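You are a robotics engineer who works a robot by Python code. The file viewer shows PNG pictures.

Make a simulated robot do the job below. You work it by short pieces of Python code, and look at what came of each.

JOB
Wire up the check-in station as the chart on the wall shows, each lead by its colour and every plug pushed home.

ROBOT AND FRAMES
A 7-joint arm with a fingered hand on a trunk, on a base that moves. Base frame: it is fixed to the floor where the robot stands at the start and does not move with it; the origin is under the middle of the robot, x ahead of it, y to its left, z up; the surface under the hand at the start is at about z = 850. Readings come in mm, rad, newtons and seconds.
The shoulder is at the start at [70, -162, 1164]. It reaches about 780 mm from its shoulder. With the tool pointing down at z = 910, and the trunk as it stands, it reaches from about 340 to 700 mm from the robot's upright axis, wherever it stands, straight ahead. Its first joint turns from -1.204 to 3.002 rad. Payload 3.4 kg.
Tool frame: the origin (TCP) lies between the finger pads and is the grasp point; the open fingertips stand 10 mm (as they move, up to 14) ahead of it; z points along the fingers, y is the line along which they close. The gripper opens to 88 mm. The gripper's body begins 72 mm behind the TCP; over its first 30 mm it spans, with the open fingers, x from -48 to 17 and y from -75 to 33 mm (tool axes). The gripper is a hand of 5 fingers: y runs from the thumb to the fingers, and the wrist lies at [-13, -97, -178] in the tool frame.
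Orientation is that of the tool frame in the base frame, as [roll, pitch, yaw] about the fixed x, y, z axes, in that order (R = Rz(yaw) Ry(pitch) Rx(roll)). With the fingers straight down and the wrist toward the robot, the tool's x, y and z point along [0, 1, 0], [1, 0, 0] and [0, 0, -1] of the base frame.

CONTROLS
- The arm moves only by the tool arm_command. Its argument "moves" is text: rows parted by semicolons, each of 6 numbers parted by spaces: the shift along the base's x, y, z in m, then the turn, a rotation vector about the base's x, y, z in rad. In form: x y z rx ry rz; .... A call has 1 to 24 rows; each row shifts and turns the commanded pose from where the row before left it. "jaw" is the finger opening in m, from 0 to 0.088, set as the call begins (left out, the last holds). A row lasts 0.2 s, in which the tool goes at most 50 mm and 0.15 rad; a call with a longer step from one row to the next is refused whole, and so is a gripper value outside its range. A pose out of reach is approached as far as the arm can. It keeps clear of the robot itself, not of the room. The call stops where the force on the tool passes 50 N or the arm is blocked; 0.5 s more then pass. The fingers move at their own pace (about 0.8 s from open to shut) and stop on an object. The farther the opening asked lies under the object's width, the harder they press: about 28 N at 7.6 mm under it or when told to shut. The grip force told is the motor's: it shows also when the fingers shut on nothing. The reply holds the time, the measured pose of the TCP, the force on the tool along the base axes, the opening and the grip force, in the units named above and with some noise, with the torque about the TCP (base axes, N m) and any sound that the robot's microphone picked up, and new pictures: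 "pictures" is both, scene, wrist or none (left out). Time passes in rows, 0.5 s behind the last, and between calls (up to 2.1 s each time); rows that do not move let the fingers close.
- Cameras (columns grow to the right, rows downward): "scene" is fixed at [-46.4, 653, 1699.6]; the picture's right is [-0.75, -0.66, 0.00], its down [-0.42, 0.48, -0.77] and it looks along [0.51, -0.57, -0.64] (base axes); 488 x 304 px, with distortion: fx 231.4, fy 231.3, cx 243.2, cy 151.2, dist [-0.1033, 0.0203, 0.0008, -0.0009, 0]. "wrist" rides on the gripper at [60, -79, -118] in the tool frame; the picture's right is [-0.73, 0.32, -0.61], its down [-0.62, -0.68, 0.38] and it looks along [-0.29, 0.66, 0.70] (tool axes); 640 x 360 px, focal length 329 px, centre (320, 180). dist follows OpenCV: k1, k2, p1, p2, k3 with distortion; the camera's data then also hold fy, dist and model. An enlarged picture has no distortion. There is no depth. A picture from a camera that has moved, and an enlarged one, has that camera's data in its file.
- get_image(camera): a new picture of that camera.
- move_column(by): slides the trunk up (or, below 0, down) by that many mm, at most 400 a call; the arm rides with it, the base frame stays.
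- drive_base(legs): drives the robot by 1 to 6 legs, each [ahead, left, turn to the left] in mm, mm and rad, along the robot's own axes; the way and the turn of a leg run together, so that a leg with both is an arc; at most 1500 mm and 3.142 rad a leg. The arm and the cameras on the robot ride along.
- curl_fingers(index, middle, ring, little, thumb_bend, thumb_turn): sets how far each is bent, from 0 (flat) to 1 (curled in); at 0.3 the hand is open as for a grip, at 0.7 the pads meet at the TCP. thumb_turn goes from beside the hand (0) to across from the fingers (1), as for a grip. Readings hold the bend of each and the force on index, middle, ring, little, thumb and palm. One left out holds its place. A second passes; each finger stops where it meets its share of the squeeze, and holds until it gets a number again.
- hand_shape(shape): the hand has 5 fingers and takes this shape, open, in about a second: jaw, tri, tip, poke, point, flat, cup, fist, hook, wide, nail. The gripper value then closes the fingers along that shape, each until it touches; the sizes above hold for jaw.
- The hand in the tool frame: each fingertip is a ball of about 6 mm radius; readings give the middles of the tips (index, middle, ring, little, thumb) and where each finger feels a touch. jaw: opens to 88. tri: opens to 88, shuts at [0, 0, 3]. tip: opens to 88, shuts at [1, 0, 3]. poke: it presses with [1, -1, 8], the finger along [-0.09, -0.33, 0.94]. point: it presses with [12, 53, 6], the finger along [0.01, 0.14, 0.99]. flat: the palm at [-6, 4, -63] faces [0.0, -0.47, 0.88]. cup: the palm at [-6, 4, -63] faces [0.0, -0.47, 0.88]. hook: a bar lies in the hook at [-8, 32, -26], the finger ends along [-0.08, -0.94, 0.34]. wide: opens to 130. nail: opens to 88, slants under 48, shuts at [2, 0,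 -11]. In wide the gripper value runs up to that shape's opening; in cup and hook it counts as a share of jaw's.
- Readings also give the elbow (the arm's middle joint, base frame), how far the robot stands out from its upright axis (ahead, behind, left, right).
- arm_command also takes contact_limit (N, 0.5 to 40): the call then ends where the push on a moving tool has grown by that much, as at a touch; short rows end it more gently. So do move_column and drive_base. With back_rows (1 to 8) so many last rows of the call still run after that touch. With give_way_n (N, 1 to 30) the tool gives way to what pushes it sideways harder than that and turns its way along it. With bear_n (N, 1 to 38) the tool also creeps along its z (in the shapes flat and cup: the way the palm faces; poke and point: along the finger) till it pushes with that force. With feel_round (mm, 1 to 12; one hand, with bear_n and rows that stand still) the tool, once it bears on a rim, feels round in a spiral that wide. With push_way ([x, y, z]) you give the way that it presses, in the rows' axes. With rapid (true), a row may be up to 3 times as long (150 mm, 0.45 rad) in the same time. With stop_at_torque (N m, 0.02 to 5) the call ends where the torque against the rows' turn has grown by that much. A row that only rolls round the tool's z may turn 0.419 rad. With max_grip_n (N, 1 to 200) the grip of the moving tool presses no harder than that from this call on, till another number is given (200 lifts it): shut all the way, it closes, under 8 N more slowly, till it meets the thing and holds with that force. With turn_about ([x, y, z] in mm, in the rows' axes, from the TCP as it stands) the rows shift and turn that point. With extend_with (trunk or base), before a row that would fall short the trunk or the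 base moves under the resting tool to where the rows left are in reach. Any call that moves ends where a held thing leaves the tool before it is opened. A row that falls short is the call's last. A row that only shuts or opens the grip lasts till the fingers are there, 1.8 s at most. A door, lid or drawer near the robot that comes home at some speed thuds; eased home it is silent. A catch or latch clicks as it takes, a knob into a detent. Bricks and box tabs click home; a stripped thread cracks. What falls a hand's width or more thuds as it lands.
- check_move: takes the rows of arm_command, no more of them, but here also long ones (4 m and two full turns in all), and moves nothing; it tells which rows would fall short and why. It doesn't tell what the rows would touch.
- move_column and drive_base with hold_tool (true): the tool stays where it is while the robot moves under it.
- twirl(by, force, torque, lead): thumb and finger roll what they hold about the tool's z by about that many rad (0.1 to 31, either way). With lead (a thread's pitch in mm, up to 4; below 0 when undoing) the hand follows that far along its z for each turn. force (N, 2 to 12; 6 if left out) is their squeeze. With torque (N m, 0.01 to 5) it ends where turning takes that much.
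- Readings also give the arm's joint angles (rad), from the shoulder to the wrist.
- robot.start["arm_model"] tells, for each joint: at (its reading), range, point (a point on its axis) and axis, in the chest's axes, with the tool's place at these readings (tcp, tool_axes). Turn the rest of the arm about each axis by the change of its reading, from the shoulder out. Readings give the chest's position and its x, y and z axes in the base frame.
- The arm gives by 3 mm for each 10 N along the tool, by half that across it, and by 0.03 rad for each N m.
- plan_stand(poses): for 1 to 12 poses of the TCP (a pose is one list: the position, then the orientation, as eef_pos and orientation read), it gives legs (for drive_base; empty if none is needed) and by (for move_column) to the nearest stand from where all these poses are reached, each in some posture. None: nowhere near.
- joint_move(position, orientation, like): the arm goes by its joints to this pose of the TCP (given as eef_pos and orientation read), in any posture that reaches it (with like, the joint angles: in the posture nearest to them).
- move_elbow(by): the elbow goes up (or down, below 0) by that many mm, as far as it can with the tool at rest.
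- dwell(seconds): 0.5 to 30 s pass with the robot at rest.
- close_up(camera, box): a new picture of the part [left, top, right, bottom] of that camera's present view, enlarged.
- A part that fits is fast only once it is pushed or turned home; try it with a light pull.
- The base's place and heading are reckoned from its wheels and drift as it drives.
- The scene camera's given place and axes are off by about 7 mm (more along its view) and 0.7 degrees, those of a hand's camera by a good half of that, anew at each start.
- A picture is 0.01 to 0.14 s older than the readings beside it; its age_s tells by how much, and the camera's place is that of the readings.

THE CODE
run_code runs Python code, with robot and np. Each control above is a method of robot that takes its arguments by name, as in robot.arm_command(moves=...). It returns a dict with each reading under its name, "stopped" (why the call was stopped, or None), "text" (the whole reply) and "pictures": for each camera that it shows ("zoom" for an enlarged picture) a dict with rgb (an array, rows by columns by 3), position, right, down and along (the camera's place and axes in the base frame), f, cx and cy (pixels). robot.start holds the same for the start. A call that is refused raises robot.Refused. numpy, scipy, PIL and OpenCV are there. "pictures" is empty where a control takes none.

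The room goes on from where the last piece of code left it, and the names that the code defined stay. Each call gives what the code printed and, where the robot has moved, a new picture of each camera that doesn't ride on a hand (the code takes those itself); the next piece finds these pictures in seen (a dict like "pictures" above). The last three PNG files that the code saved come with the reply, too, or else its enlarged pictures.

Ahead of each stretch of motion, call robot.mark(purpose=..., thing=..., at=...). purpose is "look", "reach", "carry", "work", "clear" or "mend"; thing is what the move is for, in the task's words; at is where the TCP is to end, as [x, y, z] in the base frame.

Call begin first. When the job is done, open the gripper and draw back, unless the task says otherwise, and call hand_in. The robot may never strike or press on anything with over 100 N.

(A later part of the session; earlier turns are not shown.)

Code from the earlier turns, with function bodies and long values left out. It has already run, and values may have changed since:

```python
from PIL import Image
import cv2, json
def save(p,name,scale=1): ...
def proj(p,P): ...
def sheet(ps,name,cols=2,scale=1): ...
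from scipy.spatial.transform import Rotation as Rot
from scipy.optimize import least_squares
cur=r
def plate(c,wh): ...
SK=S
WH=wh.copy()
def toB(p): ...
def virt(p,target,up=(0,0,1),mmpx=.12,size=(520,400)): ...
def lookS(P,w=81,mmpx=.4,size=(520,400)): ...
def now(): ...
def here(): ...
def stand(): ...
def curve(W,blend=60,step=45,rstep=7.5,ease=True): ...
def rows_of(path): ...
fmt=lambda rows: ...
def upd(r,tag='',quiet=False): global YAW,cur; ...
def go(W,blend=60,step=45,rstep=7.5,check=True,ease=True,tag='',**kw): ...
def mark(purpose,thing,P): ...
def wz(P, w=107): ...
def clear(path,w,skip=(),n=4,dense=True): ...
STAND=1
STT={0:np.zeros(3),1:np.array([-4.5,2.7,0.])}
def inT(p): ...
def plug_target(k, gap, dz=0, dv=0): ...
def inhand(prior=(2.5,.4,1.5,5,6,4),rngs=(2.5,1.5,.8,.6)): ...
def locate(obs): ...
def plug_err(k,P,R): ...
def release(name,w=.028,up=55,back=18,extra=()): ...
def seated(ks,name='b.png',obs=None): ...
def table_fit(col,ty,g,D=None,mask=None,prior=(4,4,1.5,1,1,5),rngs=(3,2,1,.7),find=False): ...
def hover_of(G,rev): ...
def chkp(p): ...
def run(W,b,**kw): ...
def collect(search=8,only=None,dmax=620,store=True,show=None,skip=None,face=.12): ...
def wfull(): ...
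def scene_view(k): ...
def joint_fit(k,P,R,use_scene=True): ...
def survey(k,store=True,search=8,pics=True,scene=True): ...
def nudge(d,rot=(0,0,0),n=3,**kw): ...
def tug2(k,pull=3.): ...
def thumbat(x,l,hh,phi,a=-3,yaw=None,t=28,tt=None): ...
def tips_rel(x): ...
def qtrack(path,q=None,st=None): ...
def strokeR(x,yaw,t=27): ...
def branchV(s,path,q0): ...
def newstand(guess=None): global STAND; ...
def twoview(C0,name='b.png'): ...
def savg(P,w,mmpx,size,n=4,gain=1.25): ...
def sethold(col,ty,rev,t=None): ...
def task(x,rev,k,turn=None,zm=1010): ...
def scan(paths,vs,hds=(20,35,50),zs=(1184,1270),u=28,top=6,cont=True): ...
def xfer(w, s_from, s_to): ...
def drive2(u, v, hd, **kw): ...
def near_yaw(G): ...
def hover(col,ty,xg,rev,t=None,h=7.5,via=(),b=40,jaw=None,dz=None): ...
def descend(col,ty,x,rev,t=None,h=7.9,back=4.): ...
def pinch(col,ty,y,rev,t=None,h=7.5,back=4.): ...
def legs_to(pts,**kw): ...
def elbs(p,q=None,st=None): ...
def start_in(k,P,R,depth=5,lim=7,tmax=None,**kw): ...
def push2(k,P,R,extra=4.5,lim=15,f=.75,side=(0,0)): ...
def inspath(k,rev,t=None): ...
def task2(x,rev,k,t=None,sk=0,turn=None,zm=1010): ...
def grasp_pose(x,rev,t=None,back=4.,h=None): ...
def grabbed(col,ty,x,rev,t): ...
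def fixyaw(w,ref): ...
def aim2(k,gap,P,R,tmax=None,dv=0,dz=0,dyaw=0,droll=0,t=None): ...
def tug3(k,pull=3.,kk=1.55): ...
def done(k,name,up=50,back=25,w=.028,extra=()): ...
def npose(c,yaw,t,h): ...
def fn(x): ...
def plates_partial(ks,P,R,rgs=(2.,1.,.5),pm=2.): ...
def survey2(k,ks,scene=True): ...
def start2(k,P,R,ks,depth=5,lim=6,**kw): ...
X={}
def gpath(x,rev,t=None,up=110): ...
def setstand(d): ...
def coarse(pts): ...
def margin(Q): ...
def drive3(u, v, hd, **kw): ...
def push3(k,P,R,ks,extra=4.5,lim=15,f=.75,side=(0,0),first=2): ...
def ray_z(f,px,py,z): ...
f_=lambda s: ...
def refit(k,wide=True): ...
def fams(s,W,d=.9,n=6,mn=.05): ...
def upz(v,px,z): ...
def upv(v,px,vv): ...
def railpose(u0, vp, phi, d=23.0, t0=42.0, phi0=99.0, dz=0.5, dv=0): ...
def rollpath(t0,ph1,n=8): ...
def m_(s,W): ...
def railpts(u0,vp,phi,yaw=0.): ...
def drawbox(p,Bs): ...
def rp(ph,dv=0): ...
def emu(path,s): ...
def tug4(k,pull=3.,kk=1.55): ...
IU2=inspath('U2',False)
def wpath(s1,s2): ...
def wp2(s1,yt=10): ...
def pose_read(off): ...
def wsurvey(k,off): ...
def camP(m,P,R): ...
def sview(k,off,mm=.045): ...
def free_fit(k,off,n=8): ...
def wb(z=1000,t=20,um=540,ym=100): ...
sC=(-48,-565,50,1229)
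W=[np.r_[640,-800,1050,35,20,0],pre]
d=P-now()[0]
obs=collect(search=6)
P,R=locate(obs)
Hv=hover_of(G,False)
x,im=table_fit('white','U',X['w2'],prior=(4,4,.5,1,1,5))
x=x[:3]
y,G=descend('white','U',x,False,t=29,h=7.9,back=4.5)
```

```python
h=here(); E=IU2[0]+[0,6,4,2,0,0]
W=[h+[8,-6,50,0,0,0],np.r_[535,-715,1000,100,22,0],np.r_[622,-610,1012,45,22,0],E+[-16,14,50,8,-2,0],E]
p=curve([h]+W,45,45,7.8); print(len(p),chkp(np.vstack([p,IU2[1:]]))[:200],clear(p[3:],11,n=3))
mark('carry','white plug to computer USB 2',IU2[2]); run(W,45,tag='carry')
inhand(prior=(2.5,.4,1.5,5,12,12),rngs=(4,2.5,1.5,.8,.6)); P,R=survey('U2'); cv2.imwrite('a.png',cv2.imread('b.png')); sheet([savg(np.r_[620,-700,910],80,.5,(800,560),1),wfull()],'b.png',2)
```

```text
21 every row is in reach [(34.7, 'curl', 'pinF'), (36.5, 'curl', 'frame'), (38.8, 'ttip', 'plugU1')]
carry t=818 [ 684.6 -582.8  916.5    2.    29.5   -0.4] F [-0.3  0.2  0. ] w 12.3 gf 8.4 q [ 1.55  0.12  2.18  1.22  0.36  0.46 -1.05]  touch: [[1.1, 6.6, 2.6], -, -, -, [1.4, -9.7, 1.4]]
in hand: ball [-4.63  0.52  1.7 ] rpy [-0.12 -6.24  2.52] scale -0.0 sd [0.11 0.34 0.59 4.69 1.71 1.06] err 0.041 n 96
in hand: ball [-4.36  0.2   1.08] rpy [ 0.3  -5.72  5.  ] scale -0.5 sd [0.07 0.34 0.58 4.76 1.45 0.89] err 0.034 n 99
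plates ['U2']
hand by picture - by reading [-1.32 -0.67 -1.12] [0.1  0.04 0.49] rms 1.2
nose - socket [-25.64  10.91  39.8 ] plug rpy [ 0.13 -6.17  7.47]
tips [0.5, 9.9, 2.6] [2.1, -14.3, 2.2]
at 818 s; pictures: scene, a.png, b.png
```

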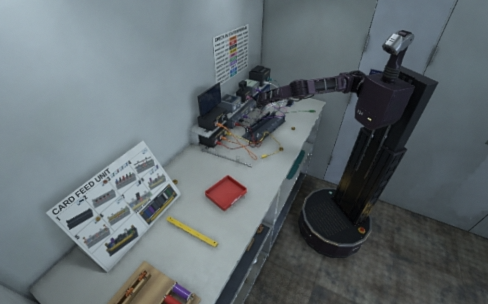

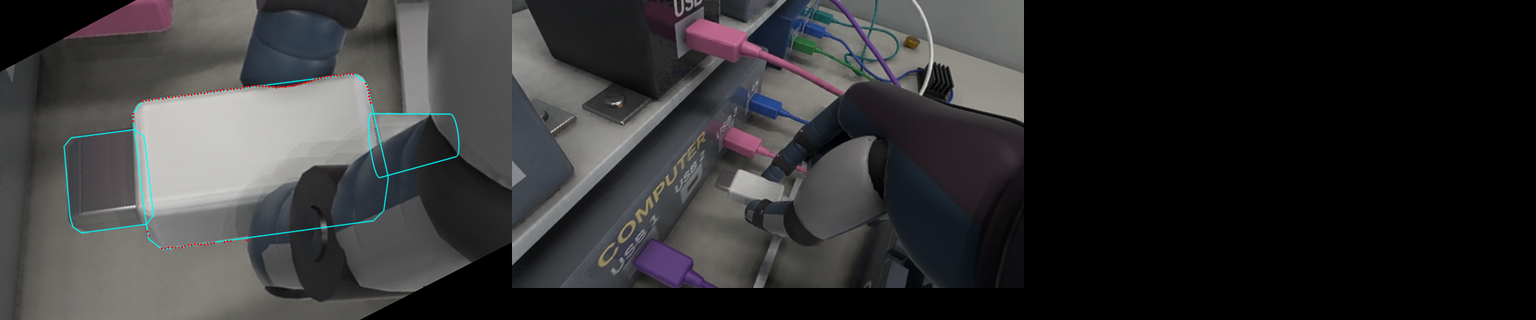

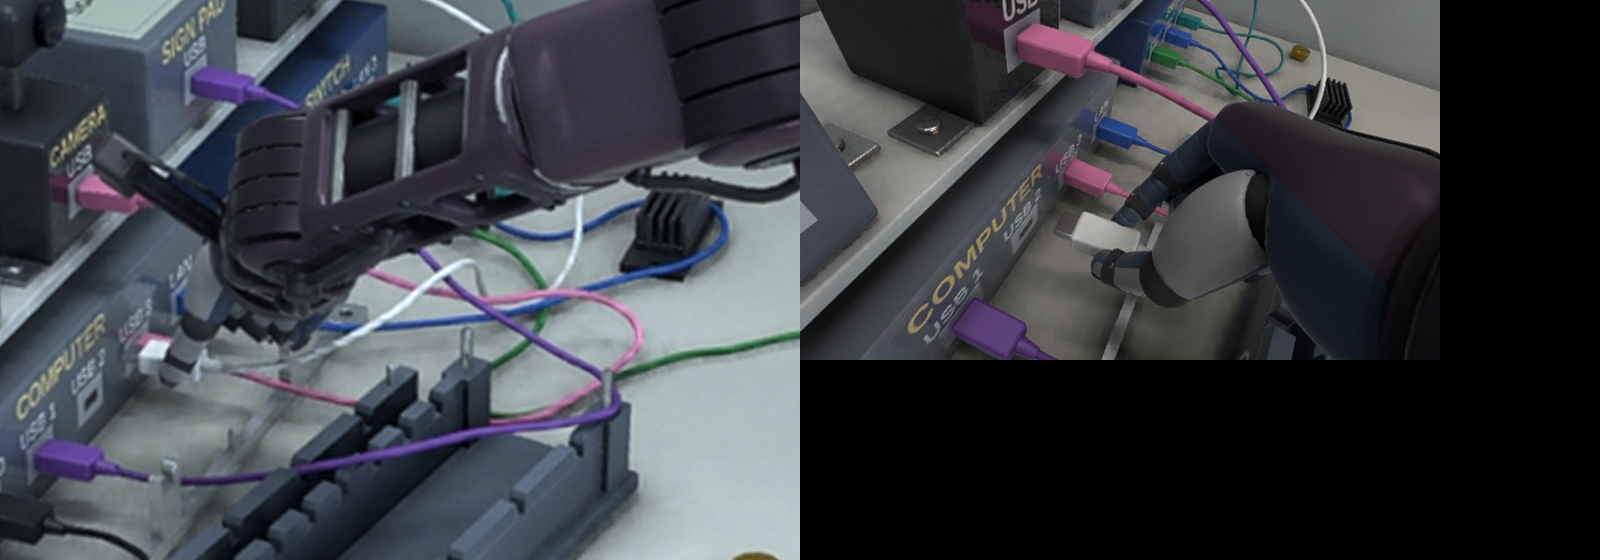

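```python
A=aim2('U2',5.5,P,R,t=27,dyaw=1); print(A,clear([A,aim2('U2',-9,P,R,t=27,dyaw=1)],11,n=3))
go([A+[-5,1,7,0,0,0],A],blend=8,step=14,tag='line up'); P,R=refit('U2')
```

```text
[ 704.29 -590.24  878.05   -4.46   27.     -0.7 ] [(9.8, 'cam', 'upper'), (11.6, 'ttip', 'comp'), (13.4, 'itip', 'comp')]
line up t=820 [ 704.1 -589.3  878.7   -4.4   27.2   -0.4] F [-0.5 -0.1 -0.1] w 11.5 gf 7.8 q [ 1.37  0.26  2.15  0.8   0.38  0.76 -0.91]  touch: [[1.1, 7.2, 2.9], -, -, -, [1.1, -9.9, 2.2]]
in hand: ball [-5.6  -0.33  0.24] rpy [1.38 4.42 2.16] scale -0.1 sd [0.1  0.34 0.58 2.76 1.86 1.1 ] err 0.023 n 106
in hand: ball [-5.68 -0.07  0.66] rpy [1.58 4.81 1.87] scale 0.2 sd [0.11 0.35 0.55 2.64 1.73 1.19] err 0.025 n 105
plates []
hand by picture - by reading [ 0.2  -0.52 -0.39] [-0.05 -0.01  0.13] rms 0.0
partial plate [17, 15, 24, 7] [-0.96 -2.49  8.21 -0.29  2.91  0.44] sd [0.19 0.5  0.99]
nose - socket [-5.34 -3.14  4.29] plug rpy [ 1.41  6.76 -2.46]
joint: change [ 0.1  -0.41 -0.68 -2.43  0.09 -0.1 ] scale 0.6 grow 0.20 dP [-0.02  0.05 -0.09] n 106 30
nose - socket [-5.36 -3.52  3.47] plug rpy [-1.02  6.9  -2.41]
tips [0.5, 9.9, 2.6] [-0.5, -13.6, 1.9]
at 820 s; pictures: scene, b.png
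```

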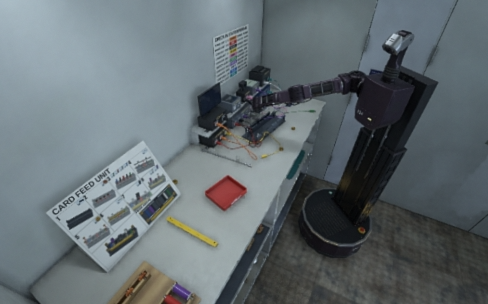

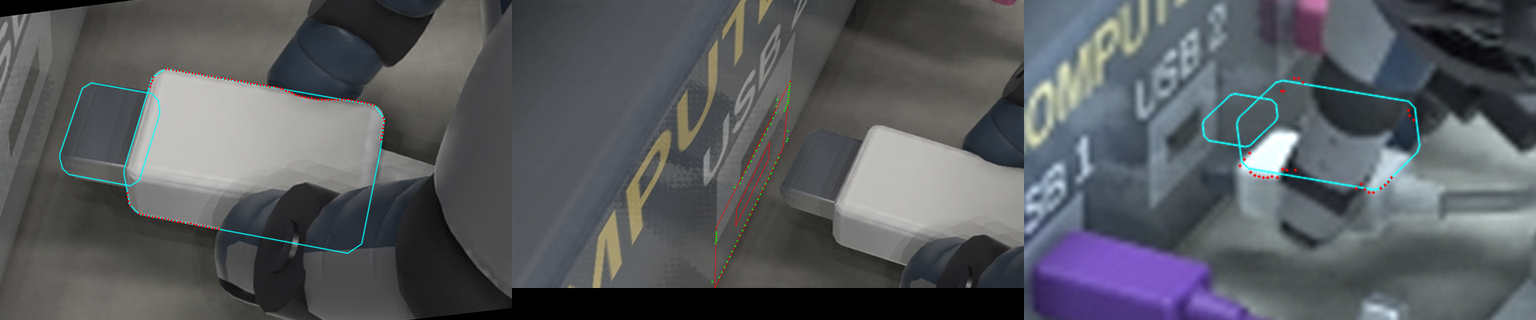

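```python
OFF=np.array([-1.,-.5,-1.]); inhand(); inhand(); P2,R,im,im3=joint_fit('U2',*pose_read(OFF)); e,Rp=free_fit('U2',OFF)
def sview2(k,off,mm=.055,lo=45,g=2.6):
    z=wz(SK[k],150); c=camP(inT(z),*pose_read(off)); w=virt(c,SK[k],mmpx=mm,size=(620,760)); im=np.clip((np.asarray(w['rgb']).astype(float)-lo)*g,0,255).astype(np.uint8); im2=im.copy()
    for WH_,col in ((WH,(255,0,0)),(np.array([12.,4.5]),(0,255,0))):
        uv=proj(w,plate(SK[k],WH_)); cv2.polylines(im2,[np.round(uv).astype(np.int32)],True,col,1)
    print('plate px',proj(w,plate(SK[k],WH)).round().tolist(),'du,dv,dz px',[(proj(w,SK[k]+d)-proj(w,SK[k])).round(1).tolist() for d in np.eye(3)])
    Image.fromarray(np.hstack([im,im2])).save('a.png'); return w
w=sview2('U2',OFF)
```

```text
in hand: ball [-5.71 -0.03  0.75] rpy [0.74 5.03 1.75] scale 0.3 sd [0.12 0.34 0.59 2.61 1.79 1.17] err 0.026 n 106
in hand: ball [-5.69 -0.03  0.74] rpy [1.2  4.82 1.88] scale 0.3 sd [0.12 0.34 0.56 2.64 1.74 1.18] err 0.025 n 106
joint: change [ 0.14 -0.62 -1.01 -1.69 -0.13  0.03] scale 0.9 grow 0.03 dP [-0.08  0.05 -0.14] n 107 32
free [-0.1  -0.25 -0.35 -1.52 -0.3   0.61 -0.02] nose-socket [-5.65 -1.35 -5.75] rpy [-2.1  6.3 -1.8] 105 28
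plate px [[221.0, 492.0], [391.0, 88.0], [384.0, 287.0], [230.0, 668.0]] du,dv,dz px [[-17.2, -5.0], [-6.0, 14.5], [0.0, -9.9]]
at 820 s; pictures: b.png, a.png
```

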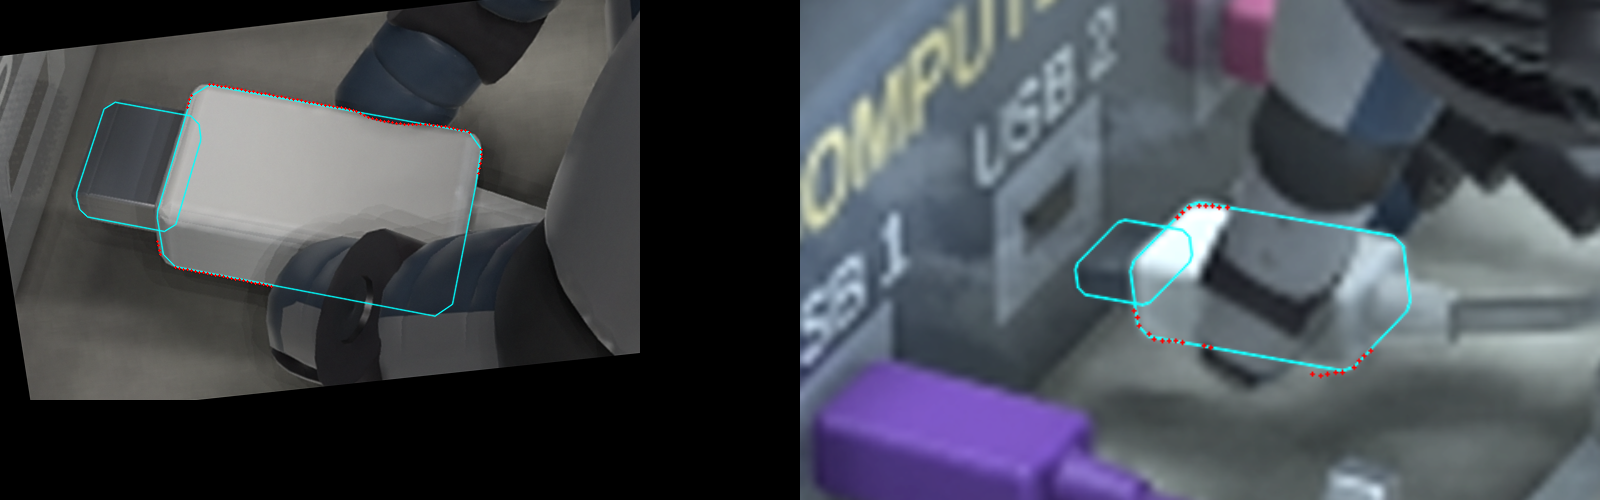

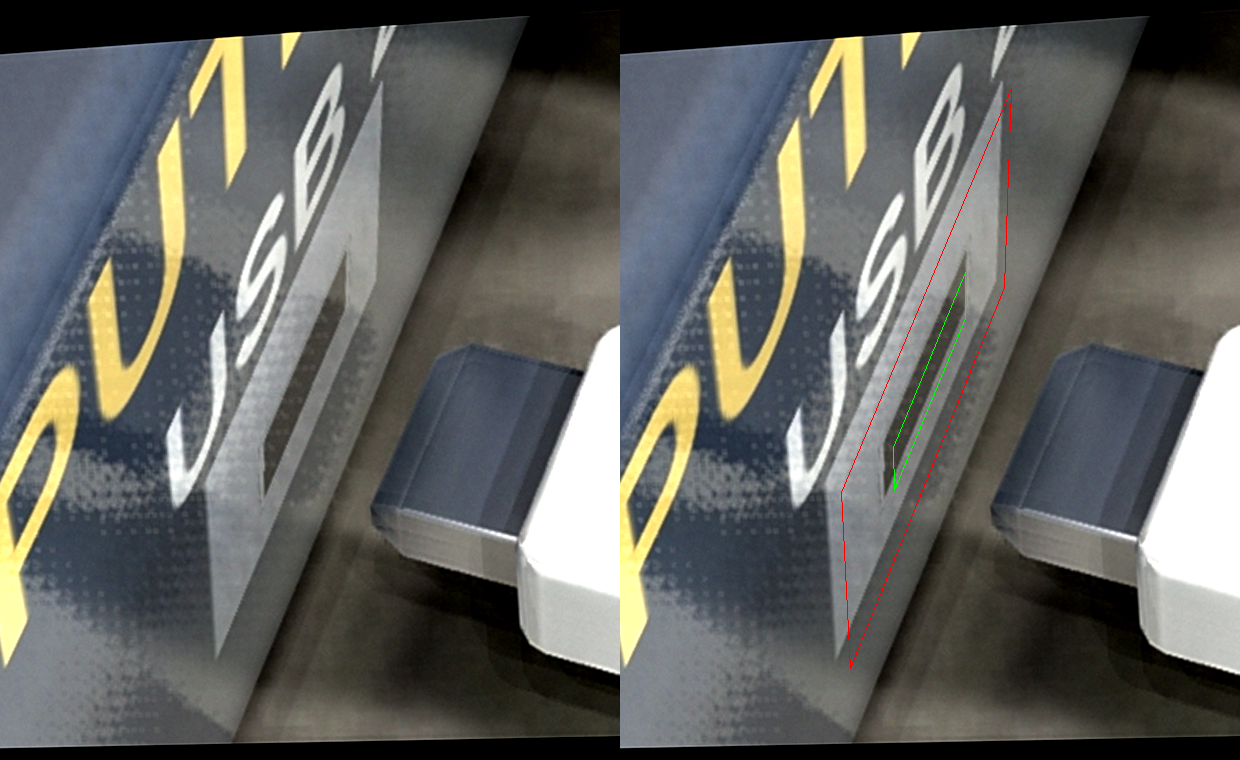

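```python
OFF=OFF+[-.75,.25,-.15]; P,R=pose_read(OFF); e0,_=plug_err('U2',P,R)
d=(e+[-.75,.25,-.15])-e0; A=aim2('U2',3.2,P,R,t=30.5,dv=-d[1],dz=-d[2]-.6,dyaw=-.8,droll=-.5); print(A,clear([A,A+[12,0,0,0,0,0]],11,n=2))
upd(robot.arm_command(moves=fmt(rows_of(np.linspace(here(),A,4)))),'line up')
inhand(prior=(2.5,.4,1.5,5,12,8),rngs=(3,2,1.2,.8,.6)); inhand(); P2,R,im,im3=joint_fit('U2',*pose_read(OFF)); e,Rp=free_fit('U2',OFF); w=sview2('U2',OFF)
```

```text
nose - socket [-6.32 -1.1  -5.66] plug rpy [-0.59  6.53 -2.48]
[ 706.87 -589.16  882.21   -2.75   30.5     0.06] [(11.7, 'ttip', 'comp'), (12.8, 'itip', 'comp')]
line up t=821 [ 706.8 -589.5  881.1   -2.6   30.4   -0. ] F [ 0.1 -0.2 -0.3] w 10.1 gf 8.1 q [ 1.38  0.23  2.14  0.89  0.39  0.65 -0.9 ]  touch: [[0.2, 6.7, 3.4], -, -, -, [-0.3, -10.4, 2.3]]
in hand: ball [-5.34 -0.17  1.17] rpy [0.92 6.59 2.3 ] scale 0.8 sd [0.11 0.34 0.59 2.35 1.45 0.94] err 0.025 n 107
in hand: ball [-5.39 -0.14  1.25] rpy [1.26 7.48 2.17] scale 0.9 sd [0.13 0.34 0.56 2.24 1.72 1.18] err 0.027 n 105
joint: change [-0.18  0.25  0.36  0.74 -2.    1.67] scale 0.5 grow 0.15 dP [ 0.08  0.04 -0.  ] n 105 36
free [-0.16 -0.55 -0.87 -2.07 -4.9   3.85  0.08] nose-socket [-3.62  2.26 -0.72] rpy [ 0.3 -1.   5. ] 105 33
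plate px [[199.0, 482.0], [412.0, 94.0], [402.0, 295.0], [210.0, 662.0]] du,dv,dz px [[-16.6, -6.2], [-7.5, 13.9], [0.0, -10.0]]
at 825 s; pictures: scene, b.png, a.png
```

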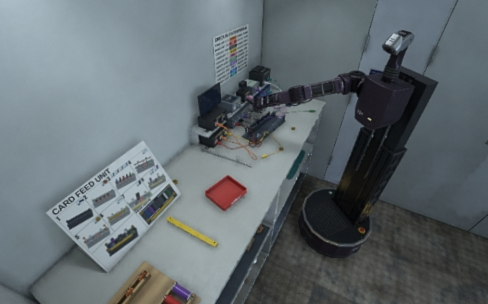

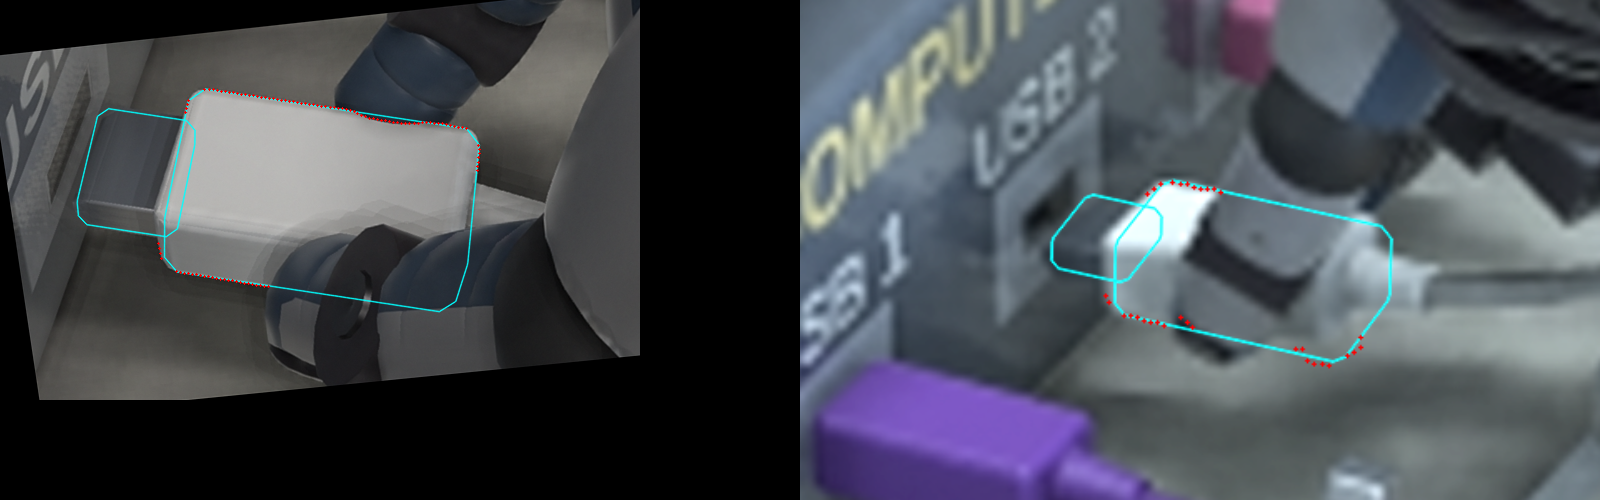

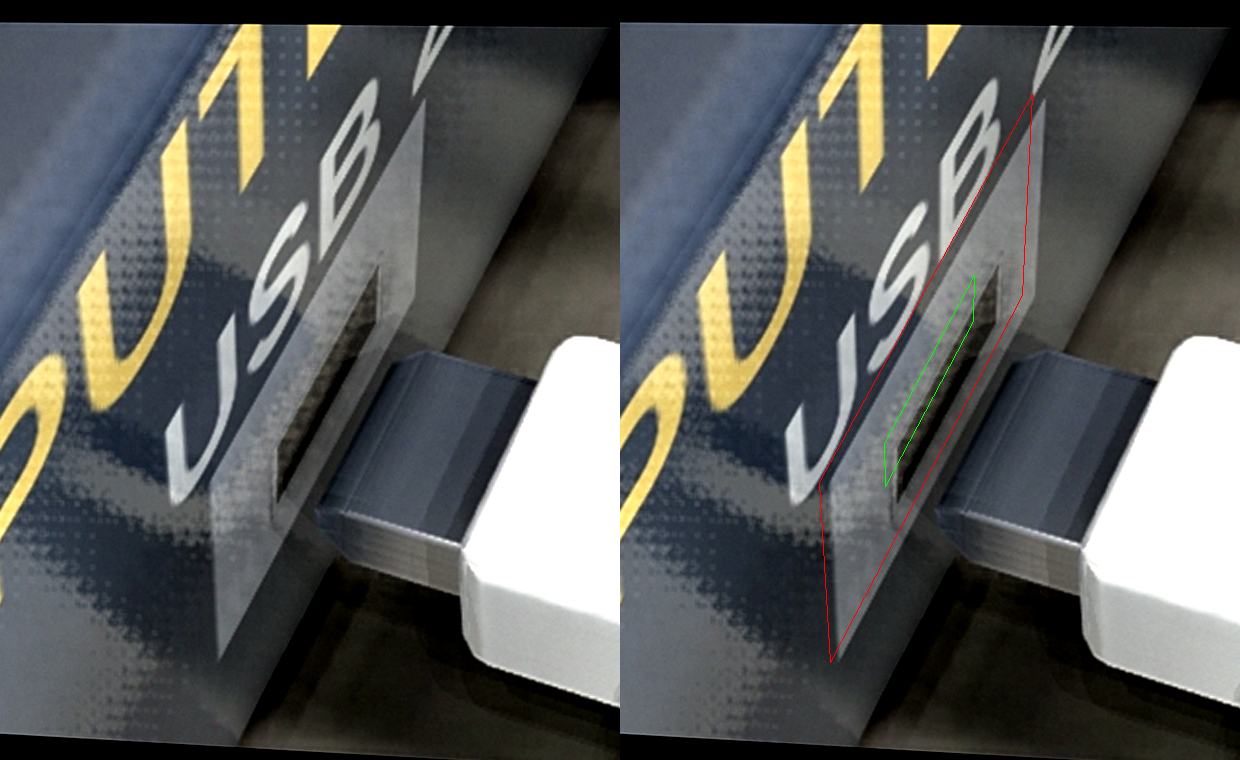

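```python
OFF=OFF+[.7,0,.1]
z=wz(SK['U2']-[12,0,0],150); c=camP(inT(z),*pose_read(OFF)); WVv=virt(c,SK['U2']-[10,0,0],mmpx=.05,size=(900,760)); im=np.asarray(WVv['rgb']).astype(float); im=(255*(im/255)**.75).astype(np.uint8)
def gl(im,s=100):
    im=im.copy()
    for x in range(0,im.shape[1],s):
        for y in range(0,im.shape[0],s): cv2.drawMarker(im,(x,y),(255,0,255),cv2.MARKER_CROSS,7,1)
    return im
Image.fromarray(gl(im)).save('a.png')
svs=[scene_view('U2') for i in range(1)]; v0=lookS(SK['U2']-[20,0,0],40,.2,(480,300)); shift_=svs[0]['position']-v0['position']
SVv=savg(SK['U2']-[18,0,0],18,.06,(1000,620),10,1.0); SVv['position']=SVv['position']+shift_; Image.fromarray(gl(np.clip(SVv['rgb']*1.15,0,255).astype(np.uint8))).save('b.png')
print(proj(WVv,plate(SK['U2'],WH)).round().tolist(),proj(SVv,plate(SK['U2'],WH)).round().tolist())
```

```text
[[153.0, 453.0], [341.0, 9.0], [351.0, 227.0], [182.0, 645.0]] [[126.0, 202.0], [333.0, -2.0], [334.0, 270.0], [128.0, 477.0]]
at 831 s; pictures: a.png, b.png
```

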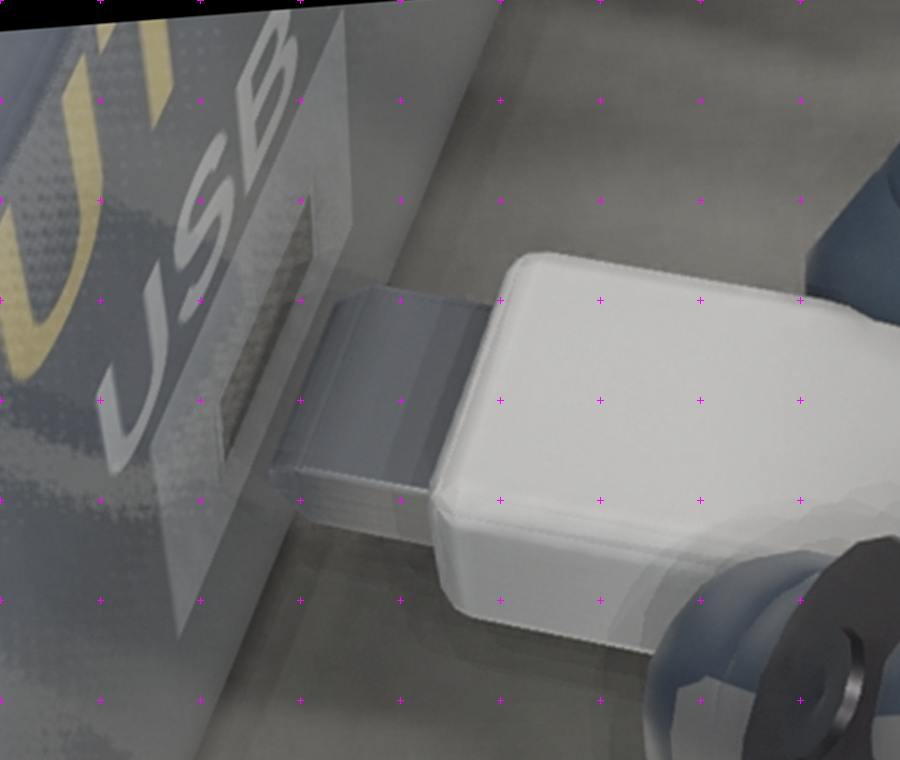

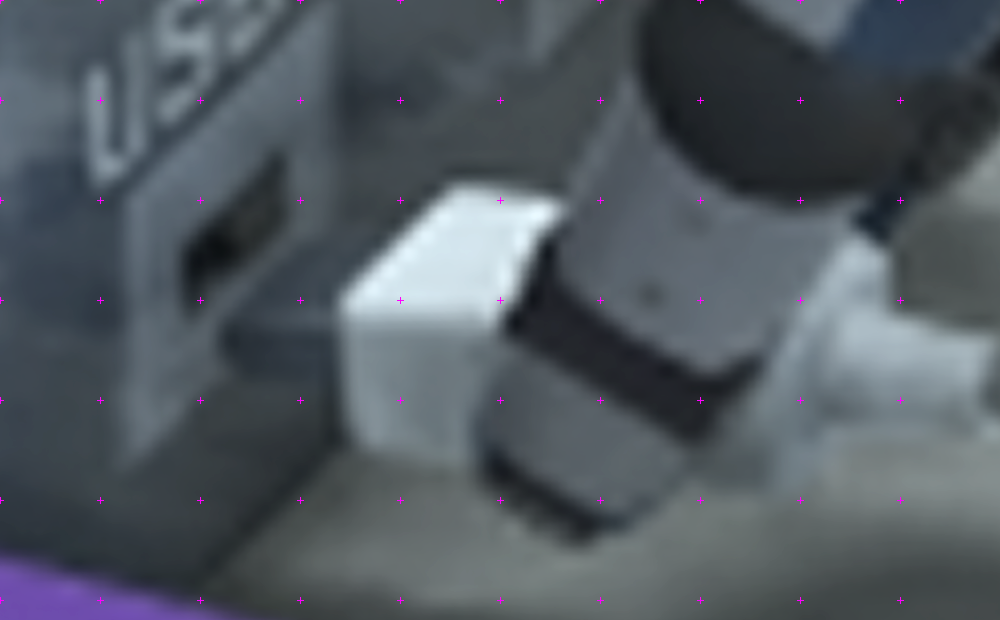

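```python
def pnp(k,W_,Wp,Wl,S_,Sp,Sl):
    def f(x):
        Rp=Rot.from_rotvec(np.radians(x[3:6])).as_matrix(); T=lambda q:SK[k]+x[:3]+(np.array(q,float)-[23.8,0,0])@Rp.T; r=[]
        for cam,pts,lines,sg in ((W_,Wp,Wl,3.),(S_,Sp,Sl,5.)):
            for q,uv in pts: r+=list((proj(cam,T(q))-uv)/sg/1.3)
            for a,b,uv in lines:
                A_,B_=proj(cam,T(a)),proj(cam,T(b)); n=np.array([A_[1]-B_[1],B_[0]-A_[0]]); r.append((np.array(uv)-A_)@n/np.linalg.norm(n)/sg*1.5)
        return np.r_[r,x[3:6]/8]
    s=least_squares(f,np.zeros(6)); C=np.linalg.inv(s.jac.T@s.jac); print('nose',s.x[:3].round(2),'rpy',s.x[3:].round(1),'sd',np.sqrt(np.diag(C)).round(1),'res',np.abs(s.fun).max().round(1)); return s.x
nt,nb,ft_=((21.8,6,2.25),(14.8,6,2.25)),((21.8,6,-2.25),(14.8,6,-2.25)),((21.8,-6,2.25),(14.8,-6,2.25))
Wp=[(nt[0],(297,473)),(ft_[0],(375,286)),(nb[0],(305,519)),((23.8,5,1.25),(272,468)),((23.8,-5,1.25),(338,302))]
Wl=[(*nt,(432,492)),(*nb,(433,545)),(*ft_,(493,305)),((14,8.1,-4.8),(0,8.1,-4.8),(480,617)),((14,8.1,-4.8),(0,8.1,-4.8),(650,653)),((14,-7.85,5.1),(0,-7.85,5.1),(560,254)),((14,-7.85,5.1),(0,-7.85,5.1),(800,294))]
Sp=[((-14.8,0,0),(830,360)),((-26.3,0,0),(985,380)),((23.8,5,0),(222,345))]
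Sl=[((14.4,7,4.9),(14.4,-7,4.9),(355,290)),((14.4,7,4.9),(14.4,-7,4.9),(440,197)),((14,7.9,4.9),(0,7.9,4.9),(400,318)),((14,7.9,4.9),(0,7.9,4.9),(490,324)),((14,-7.7,5.2),(0,-7.7,5.2),(520,192)),((14.6,7.9,4),(14.6,7.9,-4),(342,380)),((14,7.7,-5.2),(0,7.7,-5.2),(430,458))]
xx=pnp('U2',WVv,Wp,Wl,SVv,Sp,Sl)
```

```text
nose [-2.6   0.61 -4.05] rpy [ 1.3  9.9 -0.9] sd [0.1 0.2 0.2 0.6 0.6 0.4] res 2.9
at 831 s; pictures: none, as the robot has not moved
```

```python
h=here(); A=h+[0.3,-.3,2.9,0,4.2,-.6]; print(clear([A,A+[12,0,-3,0,0,0]],11,n=3))
upd(robot.arm_command(moves=fmt(rows_of(np.linspace(h,A,3)))),'line up')
def twopics(k,off,n=5):
    z=wz(SK[k]-[12,0,0],150); c=camP(inT(z),*pose_read(off)); W_=virt(c,SK[k]-[10,0,0],mmpx=.05,size=(900,760)); im=np.asarray(W_['rgb']).astype(float); Image.fromarray(gl((255*(im/255)**.75).astype(np.uint8))).save('a.png')
    sh=scene_view(k)['position']-lookS(SK[k]-[20,0,0],40,.2,(480,300))['position']
    S_=savg(SK[k]-[18,0,0],18,.06,(1000,620),n,1.0); S_['position']=S_['position']+sh; Image.fromarray(gl(np.clip(S_['rgb']*1.15,0,255).astype(np.uint8))).save('b.png')
    print(proj(W_,plate(SK[k],WH)).round().tolist()); return W_,S_
WVv,SVv=twopics('U2',OFF)
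```

```text
[(11.3, 'ttip', 'comp'), (12.3, 'itip', 'comp'), (12.9, 'curl', 'rpin')]
line up t=834 [ 706.3 -588.4  884.4   -2.6   34.7   -0.6] F [ 0.3 -0.4 -0.5] w 10.0 gf 8.1 q [ 1.36  0.18  2.1   0.95  0.4   0.58 -0.84]  touch: [[0.8, 7.0, 4.4], -, -, -, [0.1, -10.1, 2.8]]
[[135.0, 419.0], [373.0, 3.0], [380.0, 228.0], [165.0, 623.0]]
at 834 s; pictures: scene, a.png, b.png
```

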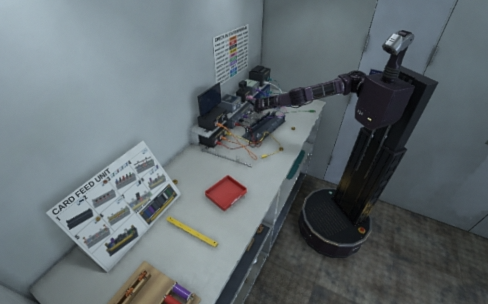

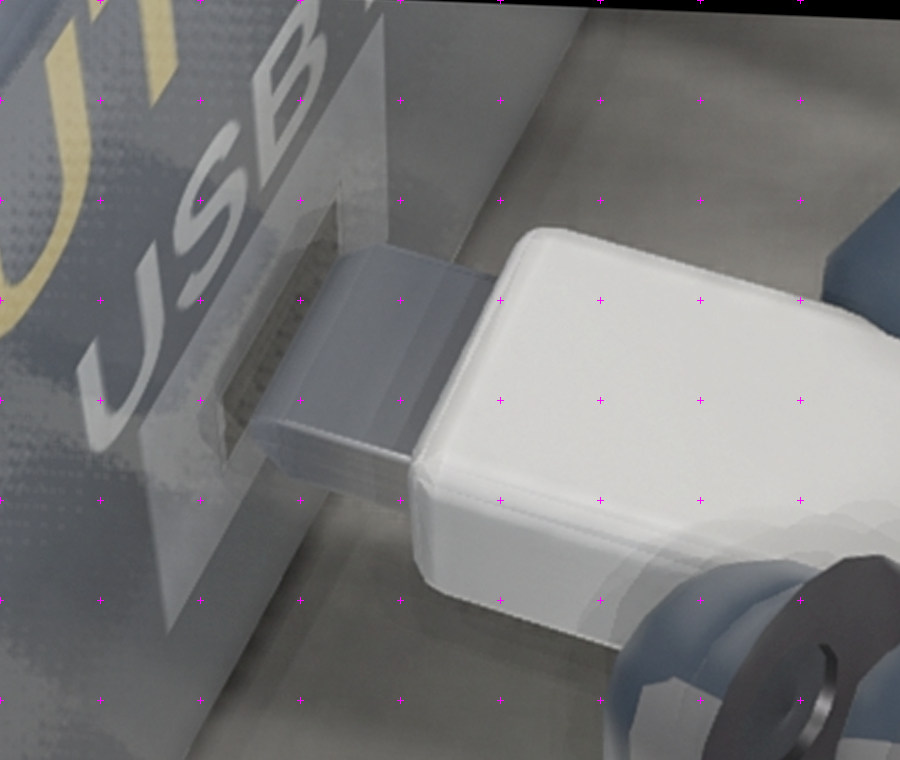

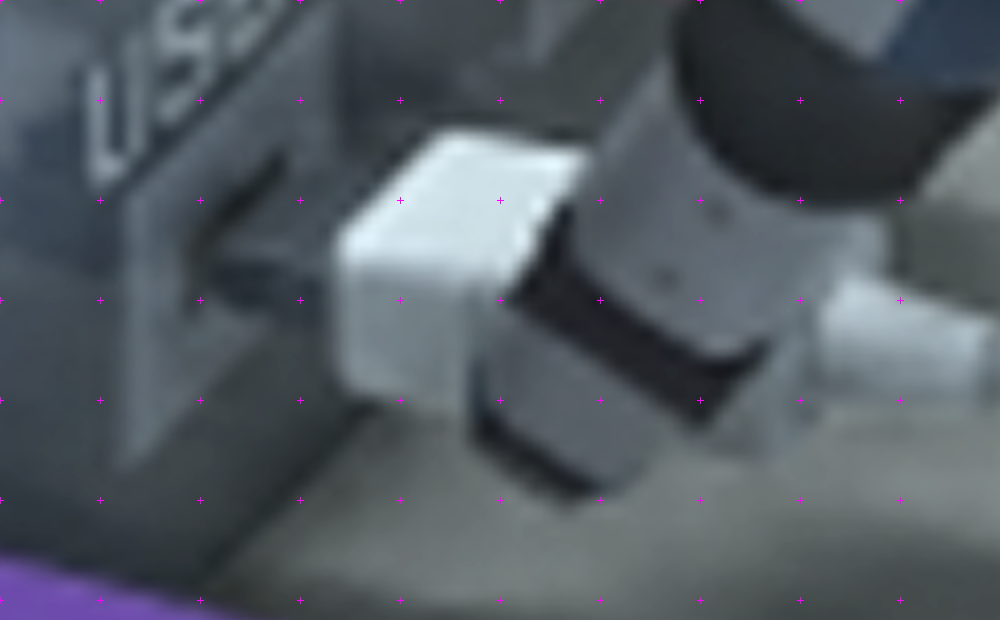

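```python
o=np.array([6,11]); a=lambda *p:np.array(p)-o
Wp=[(nt[0],a(280,421)),(ft_[0],a(385,243)),(nb[0],a(283,473)),((23.8,5,1.25),a(252,419)),((23.8,-5,1.25),a(345,255))]
Wl=[(*nt,a(411,459)),(*ft_,a(496,276)),((14,8.1,-4.8),(0,8.1,-4.8),a(450,597)),((14,8.1,-4.8),(0,8.1,-4.8),a(620,648)),((14,-7.85,5.1),(0,-7.85,5.1),a(570,230)),((14,-7.85,5.1),(0,-7.85,5.1),a(820,302))]
Sp=[((-14.8,0,0),(832,320)),((-26.3,0,0),(985,352)),((23.8,5,0),(207,283))]
Sl=[((14.4,7,4.9),(14.4,-7,4.9),(352,230)),((14.4,7,4.9),(14.4,-7,4.9),(430,140)),((14,7.9,4.9),(0,7.9,4.9),(400,266)),((14,7.9,4.9),(0,7.9,4.9),(490,275)),((14,-7.7,5.2),(0,-7.7,5.2),(520,140)),((14.6,7.9,4),(14.6,7.9,-4),(335,320)),((14,7.7,-5.2),(0,7.7,-5.2),(430,405))]
xx=pnp('U2',WVv,Wp,Wl,SVv,Sp,Sl)
```

```text
nose [-2.19  1.25  0.95] rpy [ 1.   6.5 -0.8] sd [0.1 0.2 0.3 0.6 0.6 0.5] res 2.6
at 834 s; pictures: none, as the robot has not moved
```

```python
mark('work','white plug into computer USB 2',plug_target('U2',-9))
upd(robot.arm_command(moves=fmt(nudge([1.0,-1.0,-.7],n=2)+nudge([2,0,-.1],n=2)+nudge([3.5,0,-1.3],n=3)),contact_limit=5),'start')
WVv,SVv=twopics('U2',OFF,4)
```

```text
start t=836 [ 710.9 -591.8  882.1   -2.8   34.6   -0.7] F [-3.3 -2.4  0.1] w 9.9 gf 16.8 q [ 1.35  0.2   2.1   0.9   0.4   0.61 -0.83]  touch: [[3.3, 7.4, 3.9], -, -, -, [0.0, -9.3, 2.0]]
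[[142.0, 435.0], [360.0, 5.0], [368.0, 226.0], [172.0, 632.0]]
at 836 s; pictures: scene, a.png, b.png
```

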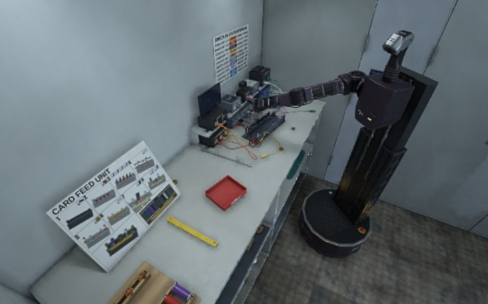

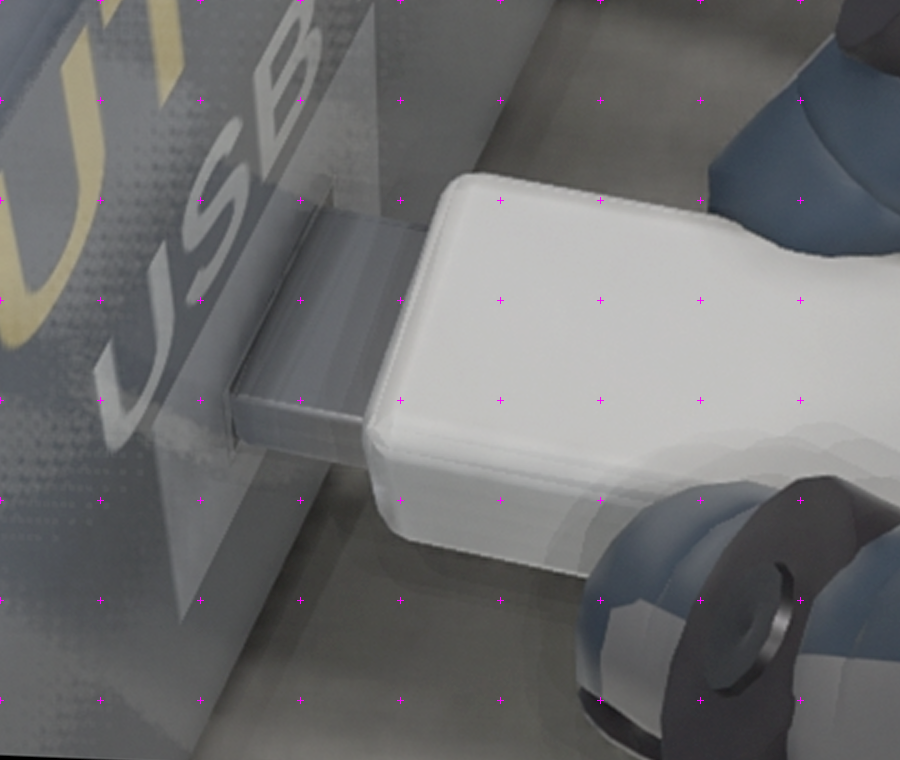

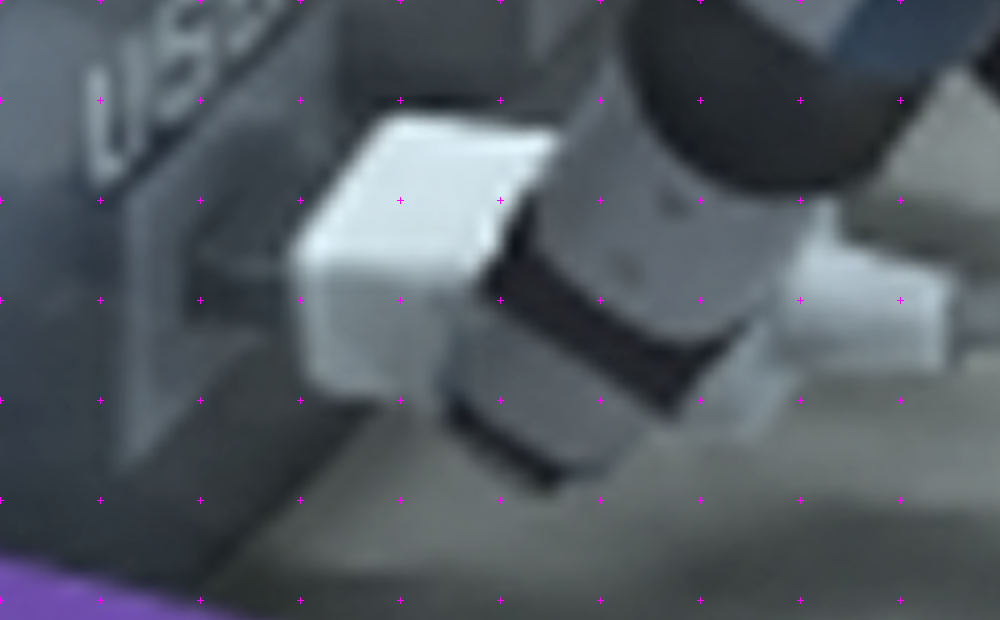

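```python
rows=nudge([1.5,2.0,-1.5],n=2)+nudge([5,1.2,-.2],n=4)+nudge([6.5,.3,0],n=4)
upd(robot.arm_command(moves=fmt(rows),contact_limit=12),'push'); WVv,SVv=twopics('U2',OFF,3)
```

```text
push t=838 [ 722.2 -590.8  882.    -3.2   34.5   -0.7] F [-11.9  -3.4   0.6] w 7.4 gf 17.5 q [ 1.31  0.26  2.08  0.75  0.39  0.7  -0.8 ]  touch: [[0.5, 8.5, 3.9], -, -, -, [-2.4, -8.1, 2.6]] | heard: snap
[[170.0, 474.0], [315.0, 17.0], [328.0, 234.0], [198.0, 664.0]]
at 838 s; pictures: scene, a.png, b.png
```

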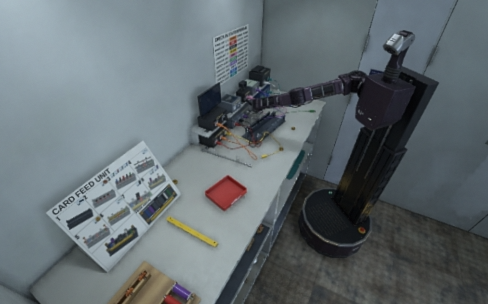

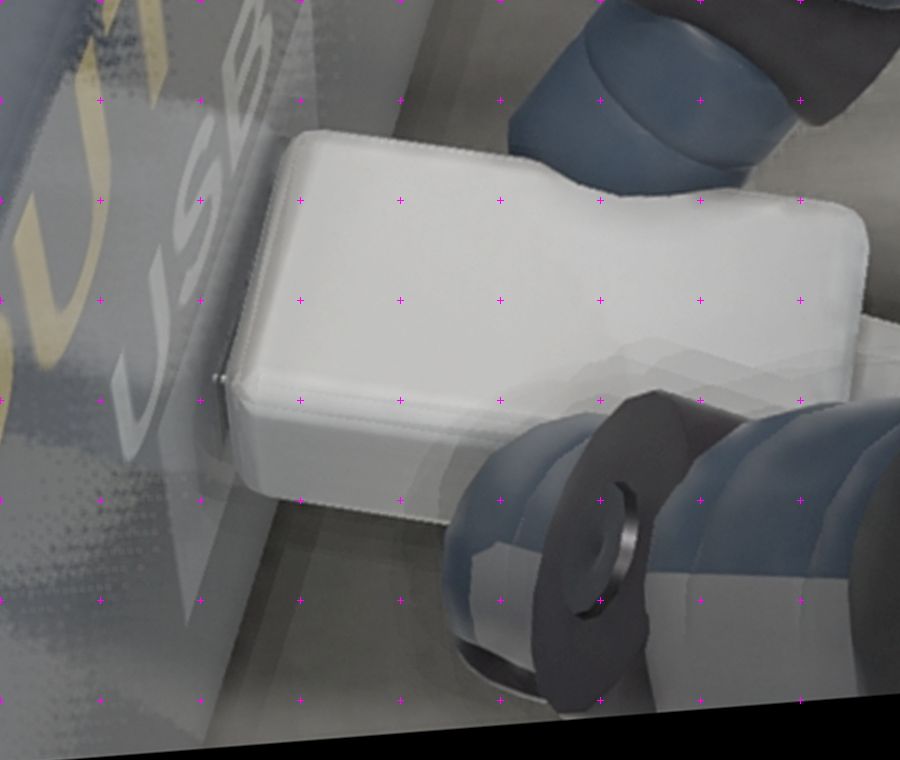

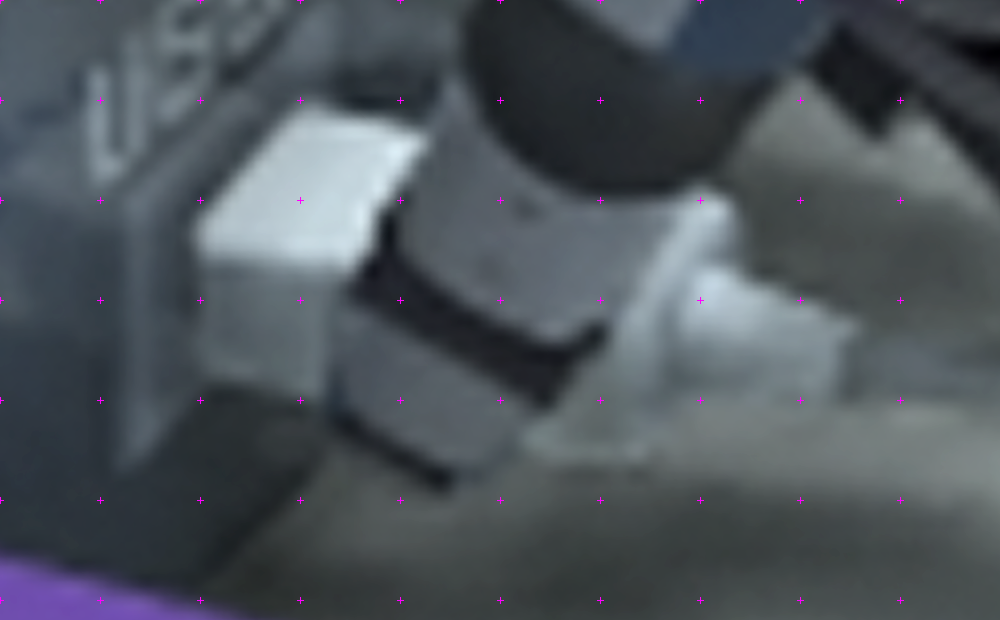

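```python
import inspect
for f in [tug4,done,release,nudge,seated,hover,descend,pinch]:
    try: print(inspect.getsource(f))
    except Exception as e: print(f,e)
print(fmt(here()),stand())
```

```text
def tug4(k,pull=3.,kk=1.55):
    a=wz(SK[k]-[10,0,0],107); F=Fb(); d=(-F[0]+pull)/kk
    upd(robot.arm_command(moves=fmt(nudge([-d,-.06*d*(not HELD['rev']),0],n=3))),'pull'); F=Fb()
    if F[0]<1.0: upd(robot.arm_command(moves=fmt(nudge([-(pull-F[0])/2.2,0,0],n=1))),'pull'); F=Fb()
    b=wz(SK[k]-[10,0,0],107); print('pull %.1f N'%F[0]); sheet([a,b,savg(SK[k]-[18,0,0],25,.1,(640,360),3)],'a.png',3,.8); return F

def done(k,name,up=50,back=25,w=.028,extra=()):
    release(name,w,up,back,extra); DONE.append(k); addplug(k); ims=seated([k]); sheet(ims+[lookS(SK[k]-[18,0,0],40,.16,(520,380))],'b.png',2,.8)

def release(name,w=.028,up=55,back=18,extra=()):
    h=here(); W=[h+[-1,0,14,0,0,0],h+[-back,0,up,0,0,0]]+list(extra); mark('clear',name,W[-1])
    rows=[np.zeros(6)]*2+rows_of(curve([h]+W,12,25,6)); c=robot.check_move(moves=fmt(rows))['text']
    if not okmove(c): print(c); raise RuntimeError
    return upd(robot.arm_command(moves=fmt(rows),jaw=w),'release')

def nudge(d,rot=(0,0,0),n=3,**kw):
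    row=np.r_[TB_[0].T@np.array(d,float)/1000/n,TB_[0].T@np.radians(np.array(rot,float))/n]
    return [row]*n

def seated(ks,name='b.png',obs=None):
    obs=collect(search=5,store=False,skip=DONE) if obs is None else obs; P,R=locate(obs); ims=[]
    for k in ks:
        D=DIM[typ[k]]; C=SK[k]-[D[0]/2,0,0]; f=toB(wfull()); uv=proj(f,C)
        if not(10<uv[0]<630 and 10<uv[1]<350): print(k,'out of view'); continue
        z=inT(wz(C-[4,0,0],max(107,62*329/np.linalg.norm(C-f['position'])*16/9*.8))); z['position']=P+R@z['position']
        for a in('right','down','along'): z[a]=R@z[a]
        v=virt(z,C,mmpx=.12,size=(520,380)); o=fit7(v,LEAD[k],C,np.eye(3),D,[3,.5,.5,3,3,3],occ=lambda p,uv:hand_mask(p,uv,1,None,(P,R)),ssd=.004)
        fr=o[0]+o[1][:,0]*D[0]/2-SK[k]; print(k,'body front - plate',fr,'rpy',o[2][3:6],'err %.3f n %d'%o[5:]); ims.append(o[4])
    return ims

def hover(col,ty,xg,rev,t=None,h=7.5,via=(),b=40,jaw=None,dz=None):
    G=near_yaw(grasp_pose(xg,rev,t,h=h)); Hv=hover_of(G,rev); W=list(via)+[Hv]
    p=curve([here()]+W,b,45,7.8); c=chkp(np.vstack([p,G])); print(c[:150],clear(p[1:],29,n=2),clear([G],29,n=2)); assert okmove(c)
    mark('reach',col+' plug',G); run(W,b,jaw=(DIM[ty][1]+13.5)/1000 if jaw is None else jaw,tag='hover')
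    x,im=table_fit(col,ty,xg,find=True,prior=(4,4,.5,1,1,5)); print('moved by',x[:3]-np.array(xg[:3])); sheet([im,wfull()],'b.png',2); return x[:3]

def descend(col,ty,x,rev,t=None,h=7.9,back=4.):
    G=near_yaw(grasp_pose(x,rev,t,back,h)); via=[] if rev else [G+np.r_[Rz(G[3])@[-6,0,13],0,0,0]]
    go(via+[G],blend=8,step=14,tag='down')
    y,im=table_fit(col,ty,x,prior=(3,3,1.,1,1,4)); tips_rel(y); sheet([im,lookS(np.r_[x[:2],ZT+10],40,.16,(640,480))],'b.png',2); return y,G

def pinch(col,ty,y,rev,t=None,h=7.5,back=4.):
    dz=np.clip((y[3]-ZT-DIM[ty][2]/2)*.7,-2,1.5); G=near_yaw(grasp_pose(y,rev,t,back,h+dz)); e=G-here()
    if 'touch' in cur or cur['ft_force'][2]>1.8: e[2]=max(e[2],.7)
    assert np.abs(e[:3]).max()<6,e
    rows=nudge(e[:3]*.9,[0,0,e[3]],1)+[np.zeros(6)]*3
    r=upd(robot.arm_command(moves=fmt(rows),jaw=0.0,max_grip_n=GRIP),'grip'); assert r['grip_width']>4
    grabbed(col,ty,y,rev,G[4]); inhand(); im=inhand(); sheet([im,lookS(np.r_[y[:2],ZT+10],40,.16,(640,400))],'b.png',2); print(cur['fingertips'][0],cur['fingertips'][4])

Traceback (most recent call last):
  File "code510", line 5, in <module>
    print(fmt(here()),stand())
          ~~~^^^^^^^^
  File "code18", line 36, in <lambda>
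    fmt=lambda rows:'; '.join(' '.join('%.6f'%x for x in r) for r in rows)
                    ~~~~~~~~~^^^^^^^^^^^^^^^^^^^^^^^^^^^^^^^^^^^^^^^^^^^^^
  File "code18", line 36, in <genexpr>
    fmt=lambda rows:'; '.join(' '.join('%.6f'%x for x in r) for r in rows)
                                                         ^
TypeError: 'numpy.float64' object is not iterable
at 838 s; pictures: none, as the robot has not moved
```

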